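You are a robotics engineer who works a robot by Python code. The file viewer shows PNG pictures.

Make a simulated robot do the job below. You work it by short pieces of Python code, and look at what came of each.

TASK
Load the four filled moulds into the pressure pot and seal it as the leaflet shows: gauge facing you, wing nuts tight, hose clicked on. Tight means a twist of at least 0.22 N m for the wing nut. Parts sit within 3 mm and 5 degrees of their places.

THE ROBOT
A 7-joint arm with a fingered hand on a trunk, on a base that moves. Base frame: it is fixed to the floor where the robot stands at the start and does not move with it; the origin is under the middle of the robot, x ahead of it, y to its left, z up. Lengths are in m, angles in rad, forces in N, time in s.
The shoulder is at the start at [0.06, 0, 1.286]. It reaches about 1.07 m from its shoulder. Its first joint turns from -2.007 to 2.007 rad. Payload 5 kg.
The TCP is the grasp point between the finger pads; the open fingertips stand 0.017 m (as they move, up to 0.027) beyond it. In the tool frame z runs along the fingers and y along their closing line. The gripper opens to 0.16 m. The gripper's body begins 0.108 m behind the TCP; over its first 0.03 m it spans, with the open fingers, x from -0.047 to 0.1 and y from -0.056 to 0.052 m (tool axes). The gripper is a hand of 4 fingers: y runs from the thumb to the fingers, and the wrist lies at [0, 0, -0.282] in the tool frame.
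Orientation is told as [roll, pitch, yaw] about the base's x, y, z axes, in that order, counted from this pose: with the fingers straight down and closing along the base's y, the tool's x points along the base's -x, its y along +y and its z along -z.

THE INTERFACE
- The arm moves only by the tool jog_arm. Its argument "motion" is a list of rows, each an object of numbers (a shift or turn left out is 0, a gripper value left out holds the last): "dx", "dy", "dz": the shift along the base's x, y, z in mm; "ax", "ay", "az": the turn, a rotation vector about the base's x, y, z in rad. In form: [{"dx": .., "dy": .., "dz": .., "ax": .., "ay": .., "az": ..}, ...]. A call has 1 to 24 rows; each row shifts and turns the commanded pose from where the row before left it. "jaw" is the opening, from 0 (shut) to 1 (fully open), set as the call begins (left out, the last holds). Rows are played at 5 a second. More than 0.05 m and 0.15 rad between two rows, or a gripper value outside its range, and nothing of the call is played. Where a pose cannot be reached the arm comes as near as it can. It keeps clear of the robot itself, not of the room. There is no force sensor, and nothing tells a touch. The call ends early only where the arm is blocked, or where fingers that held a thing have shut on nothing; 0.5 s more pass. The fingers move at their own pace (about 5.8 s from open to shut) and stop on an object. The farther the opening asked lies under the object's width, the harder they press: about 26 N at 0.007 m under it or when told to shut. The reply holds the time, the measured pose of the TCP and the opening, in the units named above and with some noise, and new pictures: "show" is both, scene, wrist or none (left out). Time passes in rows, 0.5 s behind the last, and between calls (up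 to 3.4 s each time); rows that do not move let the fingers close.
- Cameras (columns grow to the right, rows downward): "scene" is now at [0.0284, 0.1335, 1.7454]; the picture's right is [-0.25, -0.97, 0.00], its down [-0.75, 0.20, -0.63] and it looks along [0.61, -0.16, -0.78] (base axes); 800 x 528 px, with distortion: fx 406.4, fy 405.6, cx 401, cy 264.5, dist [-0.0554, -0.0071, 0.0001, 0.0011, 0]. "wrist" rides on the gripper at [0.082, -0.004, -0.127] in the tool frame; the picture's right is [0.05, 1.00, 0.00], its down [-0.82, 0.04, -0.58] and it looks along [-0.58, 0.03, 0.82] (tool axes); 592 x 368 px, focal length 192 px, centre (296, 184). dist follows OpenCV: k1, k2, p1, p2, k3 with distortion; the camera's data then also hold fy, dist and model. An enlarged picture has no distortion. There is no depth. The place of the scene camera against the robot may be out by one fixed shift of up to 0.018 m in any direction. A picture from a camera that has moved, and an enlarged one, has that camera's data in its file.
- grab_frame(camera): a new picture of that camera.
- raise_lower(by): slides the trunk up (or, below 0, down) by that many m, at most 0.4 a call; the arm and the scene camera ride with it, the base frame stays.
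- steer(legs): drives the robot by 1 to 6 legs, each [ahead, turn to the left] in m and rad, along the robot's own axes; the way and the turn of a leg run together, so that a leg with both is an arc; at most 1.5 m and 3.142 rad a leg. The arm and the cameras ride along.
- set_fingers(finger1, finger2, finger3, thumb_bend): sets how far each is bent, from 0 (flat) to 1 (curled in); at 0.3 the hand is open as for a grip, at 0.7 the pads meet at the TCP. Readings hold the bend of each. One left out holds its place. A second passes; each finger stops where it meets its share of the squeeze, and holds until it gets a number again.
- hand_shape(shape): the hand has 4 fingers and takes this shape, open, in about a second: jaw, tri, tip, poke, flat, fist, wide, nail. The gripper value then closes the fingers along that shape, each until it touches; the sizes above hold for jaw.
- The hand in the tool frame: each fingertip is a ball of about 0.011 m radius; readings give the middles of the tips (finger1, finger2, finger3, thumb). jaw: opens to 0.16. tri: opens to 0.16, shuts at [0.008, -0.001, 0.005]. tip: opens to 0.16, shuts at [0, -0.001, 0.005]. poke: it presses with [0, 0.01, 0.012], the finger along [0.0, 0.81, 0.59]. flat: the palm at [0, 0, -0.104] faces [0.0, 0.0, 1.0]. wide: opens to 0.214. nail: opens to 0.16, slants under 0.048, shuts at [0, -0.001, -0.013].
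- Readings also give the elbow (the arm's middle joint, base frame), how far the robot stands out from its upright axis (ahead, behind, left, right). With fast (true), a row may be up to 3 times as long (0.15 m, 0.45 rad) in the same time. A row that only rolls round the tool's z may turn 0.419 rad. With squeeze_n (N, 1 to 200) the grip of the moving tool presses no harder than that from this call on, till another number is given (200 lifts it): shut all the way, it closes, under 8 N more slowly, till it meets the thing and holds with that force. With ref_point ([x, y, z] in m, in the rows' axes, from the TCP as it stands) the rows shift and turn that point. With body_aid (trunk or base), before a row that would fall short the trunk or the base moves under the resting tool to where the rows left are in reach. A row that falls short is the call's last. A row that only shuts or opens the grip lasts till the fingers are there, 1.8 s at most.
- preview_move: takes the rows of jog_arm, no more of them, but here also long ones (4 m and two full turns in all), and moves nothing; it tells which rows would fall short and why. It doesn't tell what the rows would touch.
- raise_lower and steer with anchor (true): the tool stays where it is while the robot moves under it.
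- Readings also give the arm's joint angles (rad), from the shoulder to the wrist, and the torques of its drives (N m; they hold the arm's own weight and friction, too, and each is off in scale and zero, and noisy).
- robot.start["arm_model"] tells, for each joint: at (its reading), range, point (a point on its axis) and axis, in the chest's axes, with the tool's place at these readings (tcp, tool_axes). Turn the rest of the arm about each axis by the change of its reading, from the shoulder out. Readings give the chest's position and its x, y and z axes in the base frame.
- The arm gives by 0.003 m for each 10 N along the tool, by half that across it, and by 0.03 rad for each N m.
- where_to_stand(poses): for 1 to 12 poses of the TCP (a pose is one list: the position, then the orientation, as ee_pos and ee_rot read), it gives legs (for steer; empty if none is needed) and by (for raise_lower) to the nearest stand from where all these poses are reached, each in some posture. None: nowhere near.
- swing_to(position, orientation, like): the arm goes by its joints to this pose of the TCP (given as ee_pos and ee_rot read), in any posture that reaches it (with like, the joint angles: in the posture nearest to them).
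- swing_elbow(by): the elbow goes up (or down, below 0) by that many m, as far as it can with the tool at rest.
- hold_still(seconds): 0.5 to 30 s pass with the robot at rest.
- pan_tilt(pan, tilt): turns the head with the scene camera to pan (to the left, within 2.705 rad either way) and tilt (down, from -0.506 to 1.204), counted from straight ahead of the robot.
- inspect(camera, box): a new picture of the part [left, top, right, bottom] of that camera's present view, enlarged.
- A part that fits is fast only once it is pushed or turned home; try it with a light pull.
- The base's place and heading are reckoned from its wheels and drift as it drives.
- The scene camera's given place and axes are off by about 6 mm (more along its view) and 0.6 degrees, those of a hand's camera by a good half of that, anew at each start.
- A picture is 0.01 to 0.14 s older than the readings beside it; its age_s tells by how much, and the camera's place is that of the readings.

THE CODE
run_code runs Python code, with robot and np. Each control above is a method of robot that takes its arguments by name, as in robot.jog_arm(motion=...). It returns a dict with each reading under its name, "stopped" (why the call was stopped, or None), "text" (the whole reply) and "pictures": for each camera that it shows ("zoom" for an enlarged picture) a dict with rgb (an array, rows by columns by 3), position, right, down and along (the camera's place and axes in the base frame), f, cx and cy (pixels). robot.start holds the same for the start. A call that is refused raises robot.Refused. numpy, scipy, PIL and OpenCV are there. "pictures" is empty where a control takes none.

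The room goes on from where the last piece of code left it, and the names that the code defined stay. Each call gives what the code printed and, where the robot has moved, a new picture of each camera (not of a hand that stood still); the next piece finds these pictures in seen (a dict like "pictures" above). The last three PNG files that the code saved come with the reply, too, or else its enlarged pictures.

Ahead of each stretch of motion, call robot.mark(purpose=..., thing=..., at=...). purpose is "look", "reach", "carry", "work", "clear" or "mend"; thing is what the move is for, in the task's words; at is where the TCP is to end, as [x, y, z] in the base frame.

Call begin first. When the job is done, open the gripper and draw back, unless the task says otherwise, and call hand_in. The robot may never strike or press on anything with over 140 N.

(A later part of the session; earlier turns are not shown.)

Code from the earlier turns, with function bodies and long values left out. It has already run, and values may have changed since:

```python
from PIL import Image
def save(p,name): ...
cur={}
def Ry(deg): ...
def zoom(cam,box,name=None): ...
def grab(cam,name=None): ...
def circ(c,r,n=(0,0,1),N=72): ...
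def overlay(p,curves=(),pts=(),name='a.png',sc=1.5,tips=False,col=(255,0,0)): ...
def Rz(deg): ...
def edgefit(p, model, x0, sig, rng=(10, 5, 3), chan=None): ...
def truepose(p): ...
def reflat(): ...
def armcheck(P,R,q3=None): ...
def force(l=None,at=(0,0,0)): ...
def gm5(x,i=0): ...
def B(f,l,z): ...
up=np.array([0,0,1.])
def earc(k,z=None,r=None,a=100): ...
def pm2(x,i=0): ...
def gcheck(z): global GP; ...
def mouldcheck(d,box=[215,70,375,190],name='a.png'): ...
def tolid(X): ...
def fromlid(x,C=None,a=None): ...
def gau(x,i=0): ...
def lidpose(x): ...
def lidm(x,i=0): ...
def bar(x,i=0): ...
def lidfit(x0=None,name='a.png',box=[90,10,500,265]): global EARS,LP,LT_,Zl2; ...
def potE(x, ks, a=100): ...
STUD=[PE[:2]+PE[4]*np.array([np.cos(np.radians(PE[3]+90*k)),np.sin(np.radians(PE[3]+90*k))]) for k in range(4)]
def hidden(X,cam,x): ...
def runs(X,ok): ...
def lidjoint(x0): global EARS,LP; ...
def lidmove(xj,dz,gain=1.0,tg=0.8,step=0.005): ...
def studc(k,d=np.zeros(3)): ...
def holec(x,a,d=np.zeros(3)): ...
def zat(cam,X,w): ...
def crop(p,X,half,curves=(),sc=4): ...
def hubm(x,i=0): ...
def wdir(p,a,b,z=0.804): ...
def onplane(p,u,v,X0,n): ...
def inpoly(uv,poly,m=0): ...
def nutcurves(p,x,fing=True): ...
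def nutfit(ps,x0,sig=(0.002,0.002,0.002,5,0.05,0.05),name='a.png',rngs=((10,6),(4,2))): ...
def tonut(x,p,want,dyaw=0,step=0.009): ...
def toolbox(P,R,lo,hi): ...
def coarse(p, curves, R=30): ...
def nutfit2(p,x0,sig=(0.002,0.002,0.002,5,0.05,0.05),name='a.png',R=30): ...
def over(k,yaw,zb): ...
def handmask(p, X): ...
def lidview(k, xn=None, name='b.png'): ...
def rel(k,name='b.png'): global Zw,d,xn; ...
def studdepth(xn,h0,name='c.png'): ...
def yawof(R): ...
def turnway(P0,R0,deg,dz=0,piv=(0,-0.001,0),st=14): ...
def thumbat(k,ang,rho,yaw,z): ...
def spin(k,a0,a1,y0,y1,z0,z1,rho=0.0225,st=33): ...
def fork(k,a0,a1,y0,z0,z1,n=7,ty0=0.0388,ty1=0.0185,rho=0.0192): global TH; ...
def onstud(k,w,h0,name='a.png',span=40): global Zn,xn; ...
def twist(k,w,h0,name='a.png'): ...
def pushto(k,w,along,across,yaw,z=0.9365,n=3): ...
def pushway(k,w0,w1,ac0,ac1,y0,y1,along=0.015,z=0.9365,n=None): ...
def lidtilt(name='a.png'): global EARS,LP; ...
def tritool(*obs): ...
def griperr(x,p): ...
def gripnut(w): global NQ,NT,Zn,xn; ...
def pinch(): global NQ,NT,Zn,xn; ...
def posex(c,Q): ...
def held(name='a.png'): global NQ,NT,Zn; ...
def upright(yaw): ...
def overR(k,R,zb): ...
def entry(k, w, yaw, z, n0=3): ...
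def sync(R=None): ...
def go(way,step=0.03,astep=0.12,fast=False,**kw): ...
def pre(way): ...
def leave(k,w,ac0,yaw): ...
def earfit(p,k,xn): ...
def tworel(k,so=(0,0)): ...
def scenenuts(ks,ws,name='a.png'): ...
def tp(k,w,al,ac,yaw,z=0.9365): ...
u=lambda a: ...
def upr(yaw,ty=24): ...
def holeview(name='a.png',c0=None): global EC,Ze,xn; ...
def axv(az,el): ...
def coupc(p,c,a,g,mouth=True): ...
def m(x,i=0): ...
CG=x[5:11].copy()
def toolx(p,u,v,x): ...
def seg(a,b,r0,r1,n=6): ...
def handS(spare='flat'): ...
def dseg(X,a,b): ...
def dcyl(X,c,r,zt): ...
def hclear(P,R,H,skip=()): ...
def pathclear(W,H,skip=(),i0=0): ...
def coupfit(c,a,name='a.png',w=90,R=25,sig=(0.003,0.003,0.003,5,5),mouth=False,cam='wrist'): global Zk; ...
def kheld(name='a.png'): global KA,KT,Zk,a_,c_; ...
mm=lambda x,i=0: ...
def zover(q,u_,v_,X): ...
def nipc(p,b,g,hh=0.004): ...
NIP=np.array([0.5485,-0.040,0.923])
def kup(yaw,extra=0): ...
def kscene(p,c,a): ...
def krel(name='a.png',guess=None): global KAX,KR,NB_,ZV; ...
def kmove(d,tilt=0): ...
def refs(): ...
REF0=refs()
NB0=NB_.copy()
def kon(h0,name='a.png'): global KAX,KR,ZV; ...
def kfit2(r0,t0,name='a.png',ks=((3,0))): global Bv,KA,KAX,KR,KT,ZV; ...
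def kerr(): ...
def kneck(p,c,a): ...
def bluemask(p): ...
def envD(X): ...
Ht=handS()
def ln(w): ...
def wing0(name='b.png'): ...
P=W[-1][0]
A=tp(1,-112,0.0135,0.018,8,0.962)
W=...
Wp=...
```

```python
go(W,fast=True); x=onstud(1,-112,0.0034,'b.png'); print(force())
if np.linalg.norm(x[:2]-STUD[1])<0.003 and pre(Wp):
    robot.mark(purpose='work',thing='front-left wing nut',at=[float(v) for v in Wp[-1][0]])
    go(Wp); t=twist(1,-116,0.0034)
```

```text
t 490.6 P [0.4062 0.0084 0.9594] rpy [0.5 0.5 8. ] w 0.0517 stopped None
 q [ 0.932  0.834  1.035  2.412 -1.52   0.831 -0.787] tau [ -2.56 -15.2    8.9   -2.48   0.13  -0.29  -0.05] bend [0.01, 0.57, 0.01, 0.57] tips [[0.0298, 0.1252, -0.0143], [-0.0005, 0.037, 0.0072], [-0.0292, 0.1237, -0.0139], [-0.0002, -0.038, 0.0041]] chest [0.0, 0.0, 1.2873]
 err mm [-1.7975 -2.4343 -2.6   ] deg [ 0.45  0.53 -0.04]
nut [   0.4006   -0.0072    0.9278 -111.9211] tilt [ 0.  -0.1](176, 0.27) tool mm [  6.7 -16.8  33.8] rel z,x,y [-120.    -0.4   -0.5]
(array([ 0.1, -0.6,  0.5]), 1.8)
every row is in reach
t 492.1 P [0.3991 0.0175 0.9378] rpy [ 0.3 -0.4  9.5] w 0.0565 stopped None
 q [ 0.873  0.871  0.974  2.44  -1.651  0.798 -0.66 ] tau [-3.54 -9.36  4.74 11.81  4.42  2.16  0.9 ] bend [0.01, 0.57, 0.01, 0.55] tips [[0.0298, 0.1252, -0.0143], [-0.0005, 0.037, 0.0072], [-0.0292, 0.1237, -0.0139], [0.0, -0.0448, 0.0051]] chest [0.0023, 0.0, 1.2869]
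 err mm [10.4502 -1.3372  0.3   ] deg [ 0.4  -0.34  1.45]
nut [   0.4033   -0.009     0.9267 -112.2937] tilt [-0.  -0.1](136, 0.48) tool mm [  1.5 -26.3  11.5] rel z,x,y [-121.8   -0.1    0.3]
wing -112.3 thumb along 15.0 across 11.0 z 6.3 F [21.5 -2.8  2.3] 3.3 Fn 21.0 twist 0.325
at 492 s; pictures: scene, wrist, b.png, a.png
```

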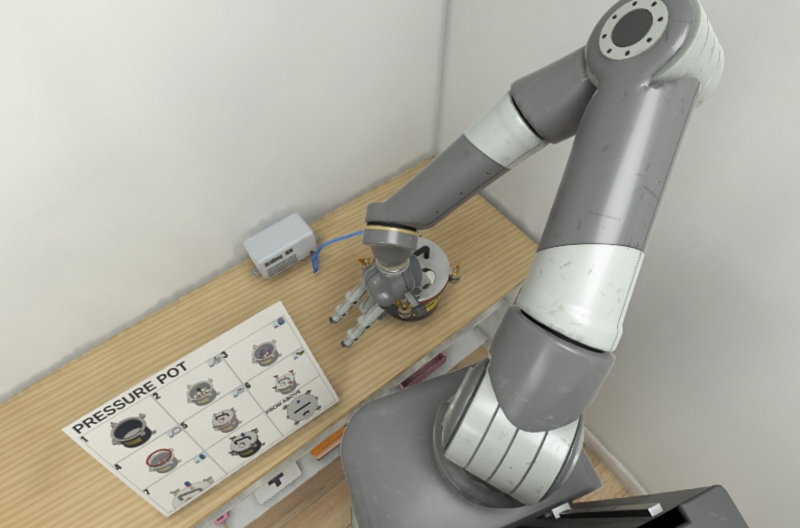

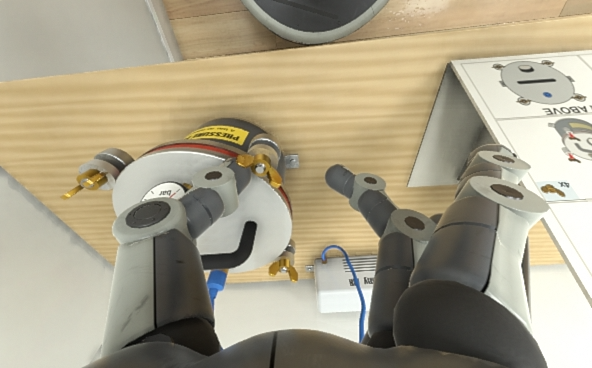

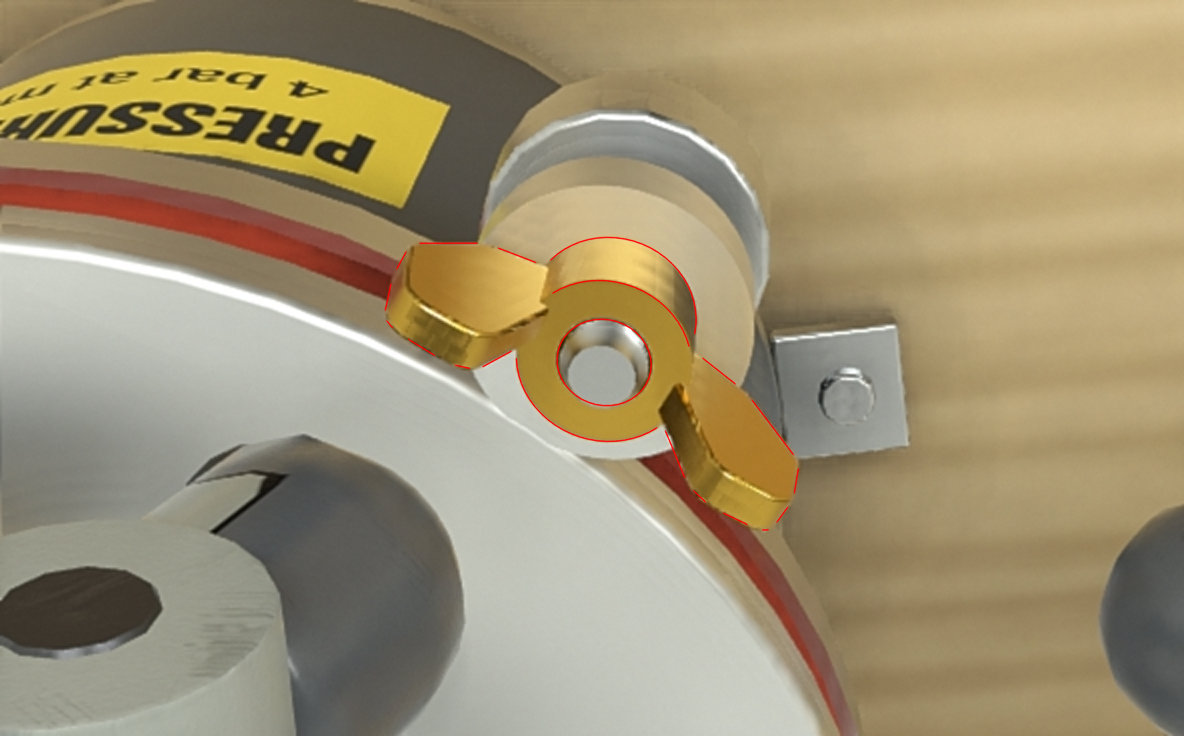

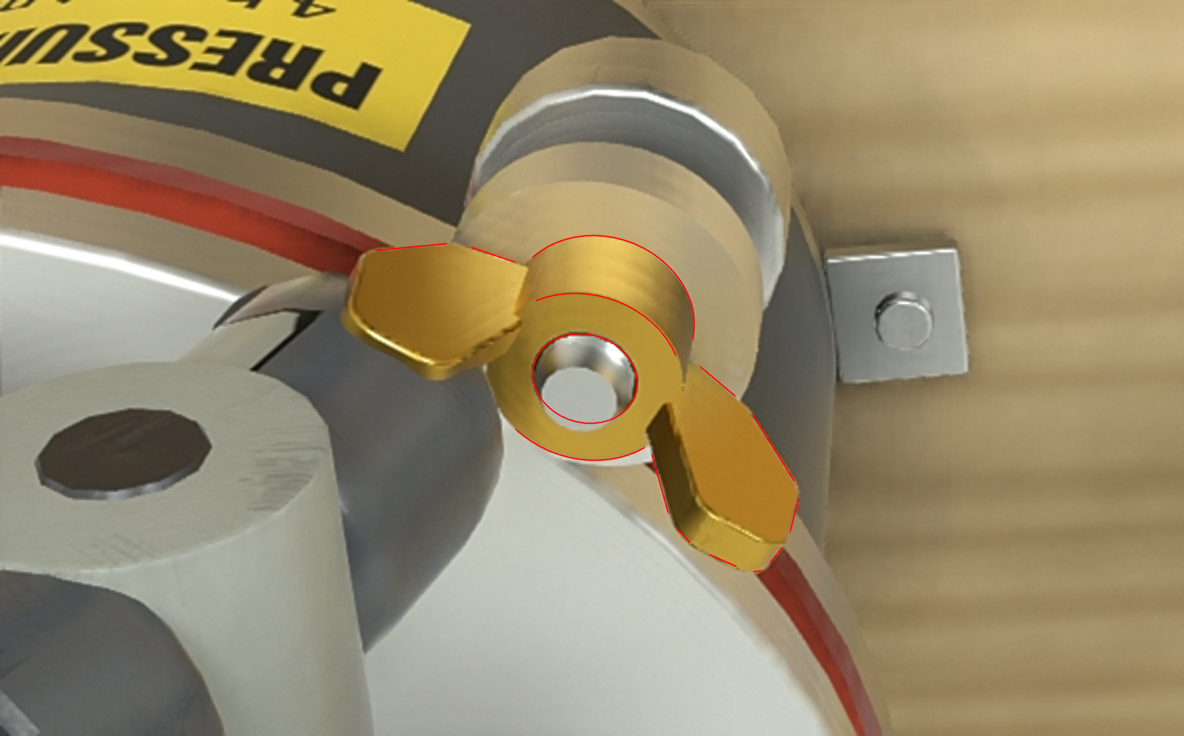

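```python
W=[tp(1,-116+4*s,0.0135,-0.002+0.0195*s,8,0.9375) for s in (0.5,1)]; P=W[-1][0]
W+=[(P+up*0.026,W[-1][1],0.013),(P+[0,-0.015,0.085],None,0.03)]
W2=[(np.array([0.41,-0.09,1.08]),Ry(12),0.035),(np.array([0.42,-0.24,1.11]),Ry(20),0.035)]
robot.mark(purpose='clear',thing='pressure pot',at=[0.42,-0.24,1.11]); armcheck(W2[-1][0],W2[-1][1],0.9)
if pre(W+W2):
    go(W); go(W2,jaw=1.0); print(cur.get('elbow'))
    scenenuts([0,1,2,3],[73.5,-112,-52,-52],'b.png'); Zs=zoom('scene',[300,205,480,324],'a.png'); Zw=zat('wrist',[0.4945,-0.0565,0.92],220); save(Zw,'c.png')
```

```text
ik [ 1.38  0.37  0.9   2.14 -0.65  0.94 -2.39] 0.0 elbow [ 0.1221 -0.1557  1.6373] lat -0.182 wrist lat -0.342 fwd 0.342
every row is in reach
t 494.0 P [ 0.4076 -0.0052  1.02  ] rpy [0.4 0.3 8. ] w 0.0521 stopped None
 q [ 1.119  0.731  1.236  2.423 -1.323  0.918 -1.009] tau [ -3.21 -12.41   8.39  -4.5   -0.06  -0.02  -0.09] bend [0.01, 0.57, 0.01, 0.57] tips [[0.0298, 0.1252, -0.0143], [-0.0005, 0.037, 0.0072], [-0.0292, 0.1237, -0.0139], [-0.0003, -0.0393, 0.004]] chest [0.0008, 0.0008, 1.287]
 err mm [ 0.0661 -1.2216 -2.5   ] deg [ 0.36  0.34 -0.04]
t 496.1 P [ 0.4194 -0.2404  1.1091] rpy [ 0.9  0.1 20.1] w 0.1601 stopped None
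 q [ 1.688  0.742  1.372  2.129 -1.199  1.229 -2.108] tau [ -3.26 -14.01   9.86  -6.44  -0.02  -0.05  -0.12] bend [0.01, 0.3, 0.01, 0.3] tips [[0.0298, 0.1252, -0.0143], [0.0004, 0.0915, 0.0058], [-0.0292, 0.1237, -0.0139], [-0.0001, -0.093, 0.0041]] chest [0.0007, 0.0009, 1.2873]
 err mm [-0.6 -0.4 -0.9] deg [0.77 0.4  0.05]
[0.069, -0.2714, 1.5679]
nut [ 0.5464  0.0356  0.9214 73.2965] tilt [-0.2 -0.4](175, 0.26)
nut [   0.404    -0.0094    0.922  -112.0604] tilt [-0.2 -0.3](167, 0.25)
nut [  0.4464  -0.1496   0.9269 -51.1693] tilt [0.6 0.1](137, 0.26)
nut [  0.5878  -0.1049   0.9268 -50.8442] tilt [ 0.3 -0.2](126, 0.29)
at 496 s; pictures: scene, wrist, b.png, a.png, c.png
```

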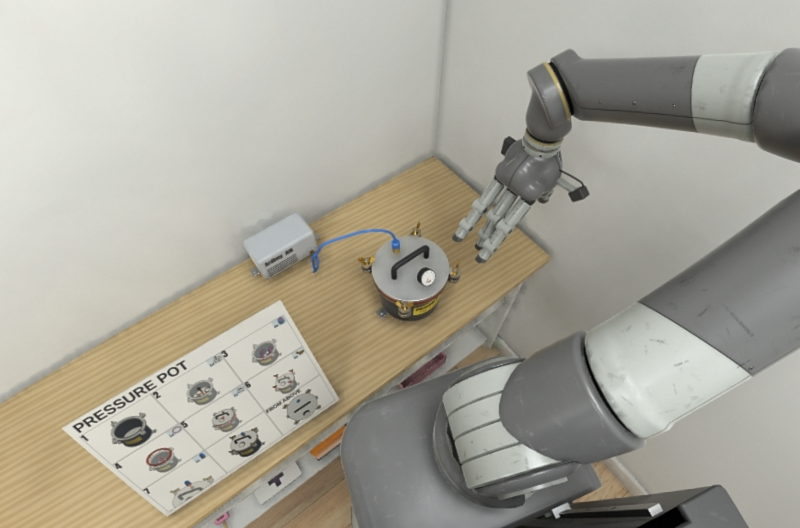

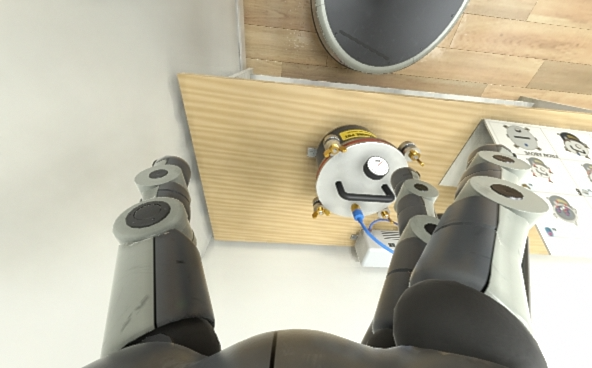

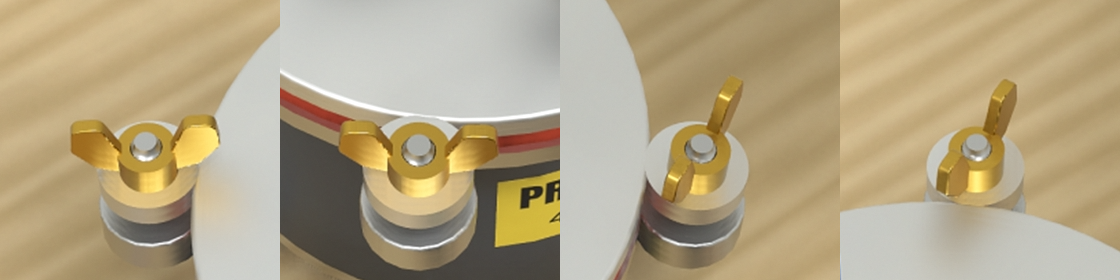

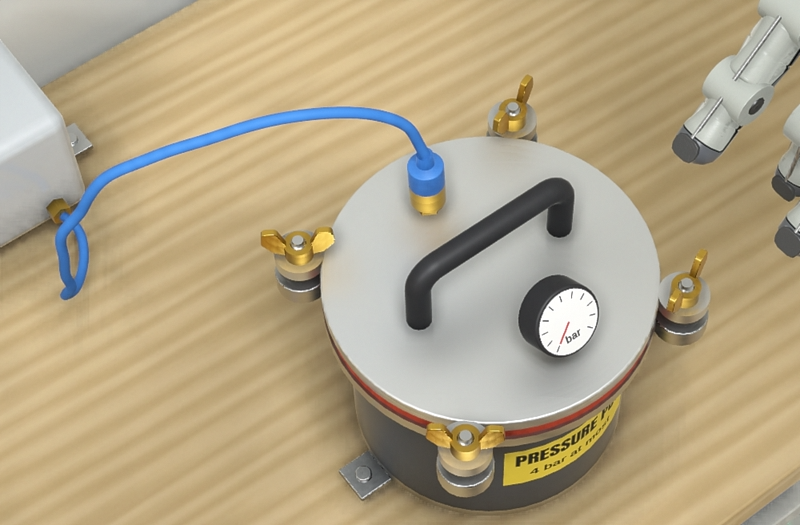

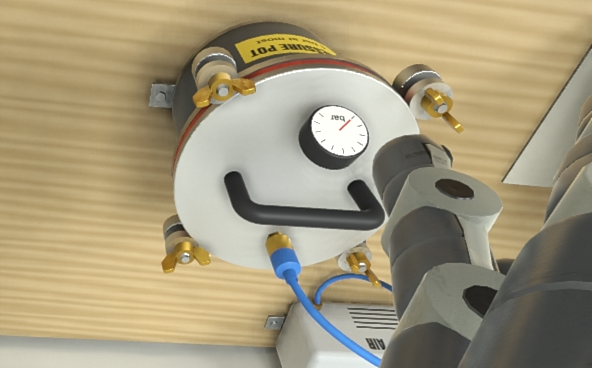

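```python
ps=[zat('wrist',NIP+up*0.018,70),zat('scene',[*NIP[:2],0.935],66)]; Bs=NB0[1]+refs()[1]-REF0[1]
ax=lambda x:np.array([x[0],x[1],1])/np.linalg.norm([x[0],x[1],1]); a0=ax([0.035,0.01])
dw_=coarse(ps[0],coupc(ps[0],NIP,a0,CG,False),30)
m=lambda x,i=0:coupc(ps[i],(NIP+x[3:6]) if i==0 else Bs+up*x[2]+u(70)*x[6],ax(x),CG,False)
x,e=edgefit(ps,m,np.r_[0.035,0.01,0,dw_,0],[0.05,0.05,0.002,0.001,0.001,0.001,0.0003],rng=(5,3,2)); print('tilt',np.degrees(x[:2]).round(1),'gap mm',round(x[2]*1000,2),'side',round(x[6]*1000,2),e)
T=[]
for i in range(2): overlay(ps[i],m(x,i),name='a.png',sc=2); T.append(np.array(Image.open('a.png')))
Image.fromarray(np.hstack([T[0][:,250:950],T[1][160:896,450:1150]])).save('a.png')
Zl=zoom('scene',[205,345,345,437],'b.png')
Image.fromarray(np.vstack([robot.start['pictures']['scene']['rgb'],grab('scene')['rgb']])).save('c.png')
```

```text
tilt [1.6 1.2] gap mm -0.02 side -0.11 (250, 0.24)
at 496 s; pictures: a.png, b.png, c.png
```

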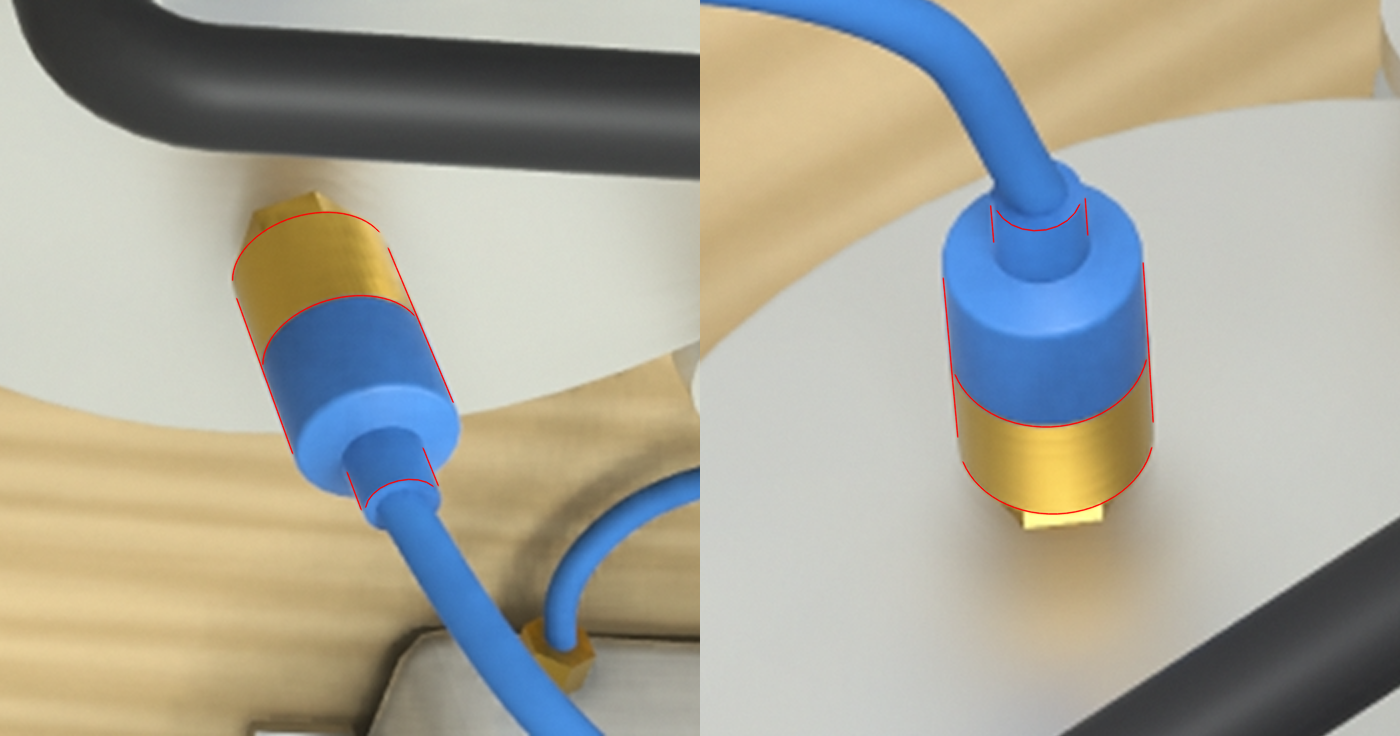

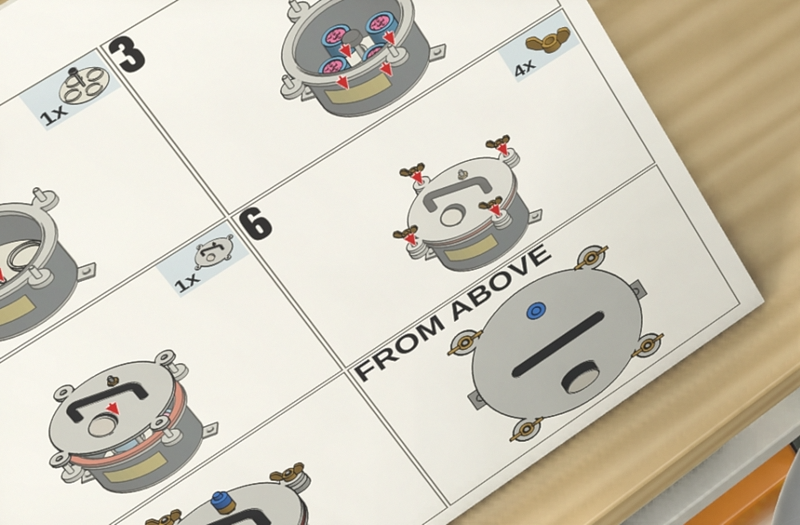

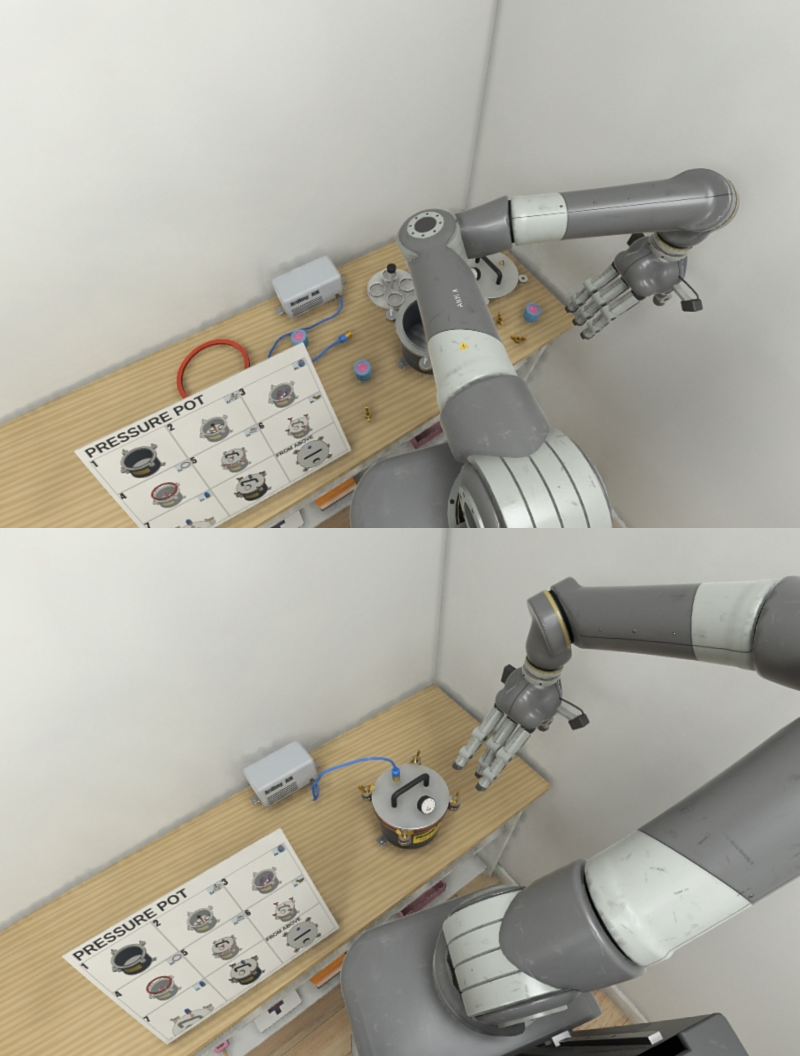

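Request:
hand_in()

```text
Handed in.
```

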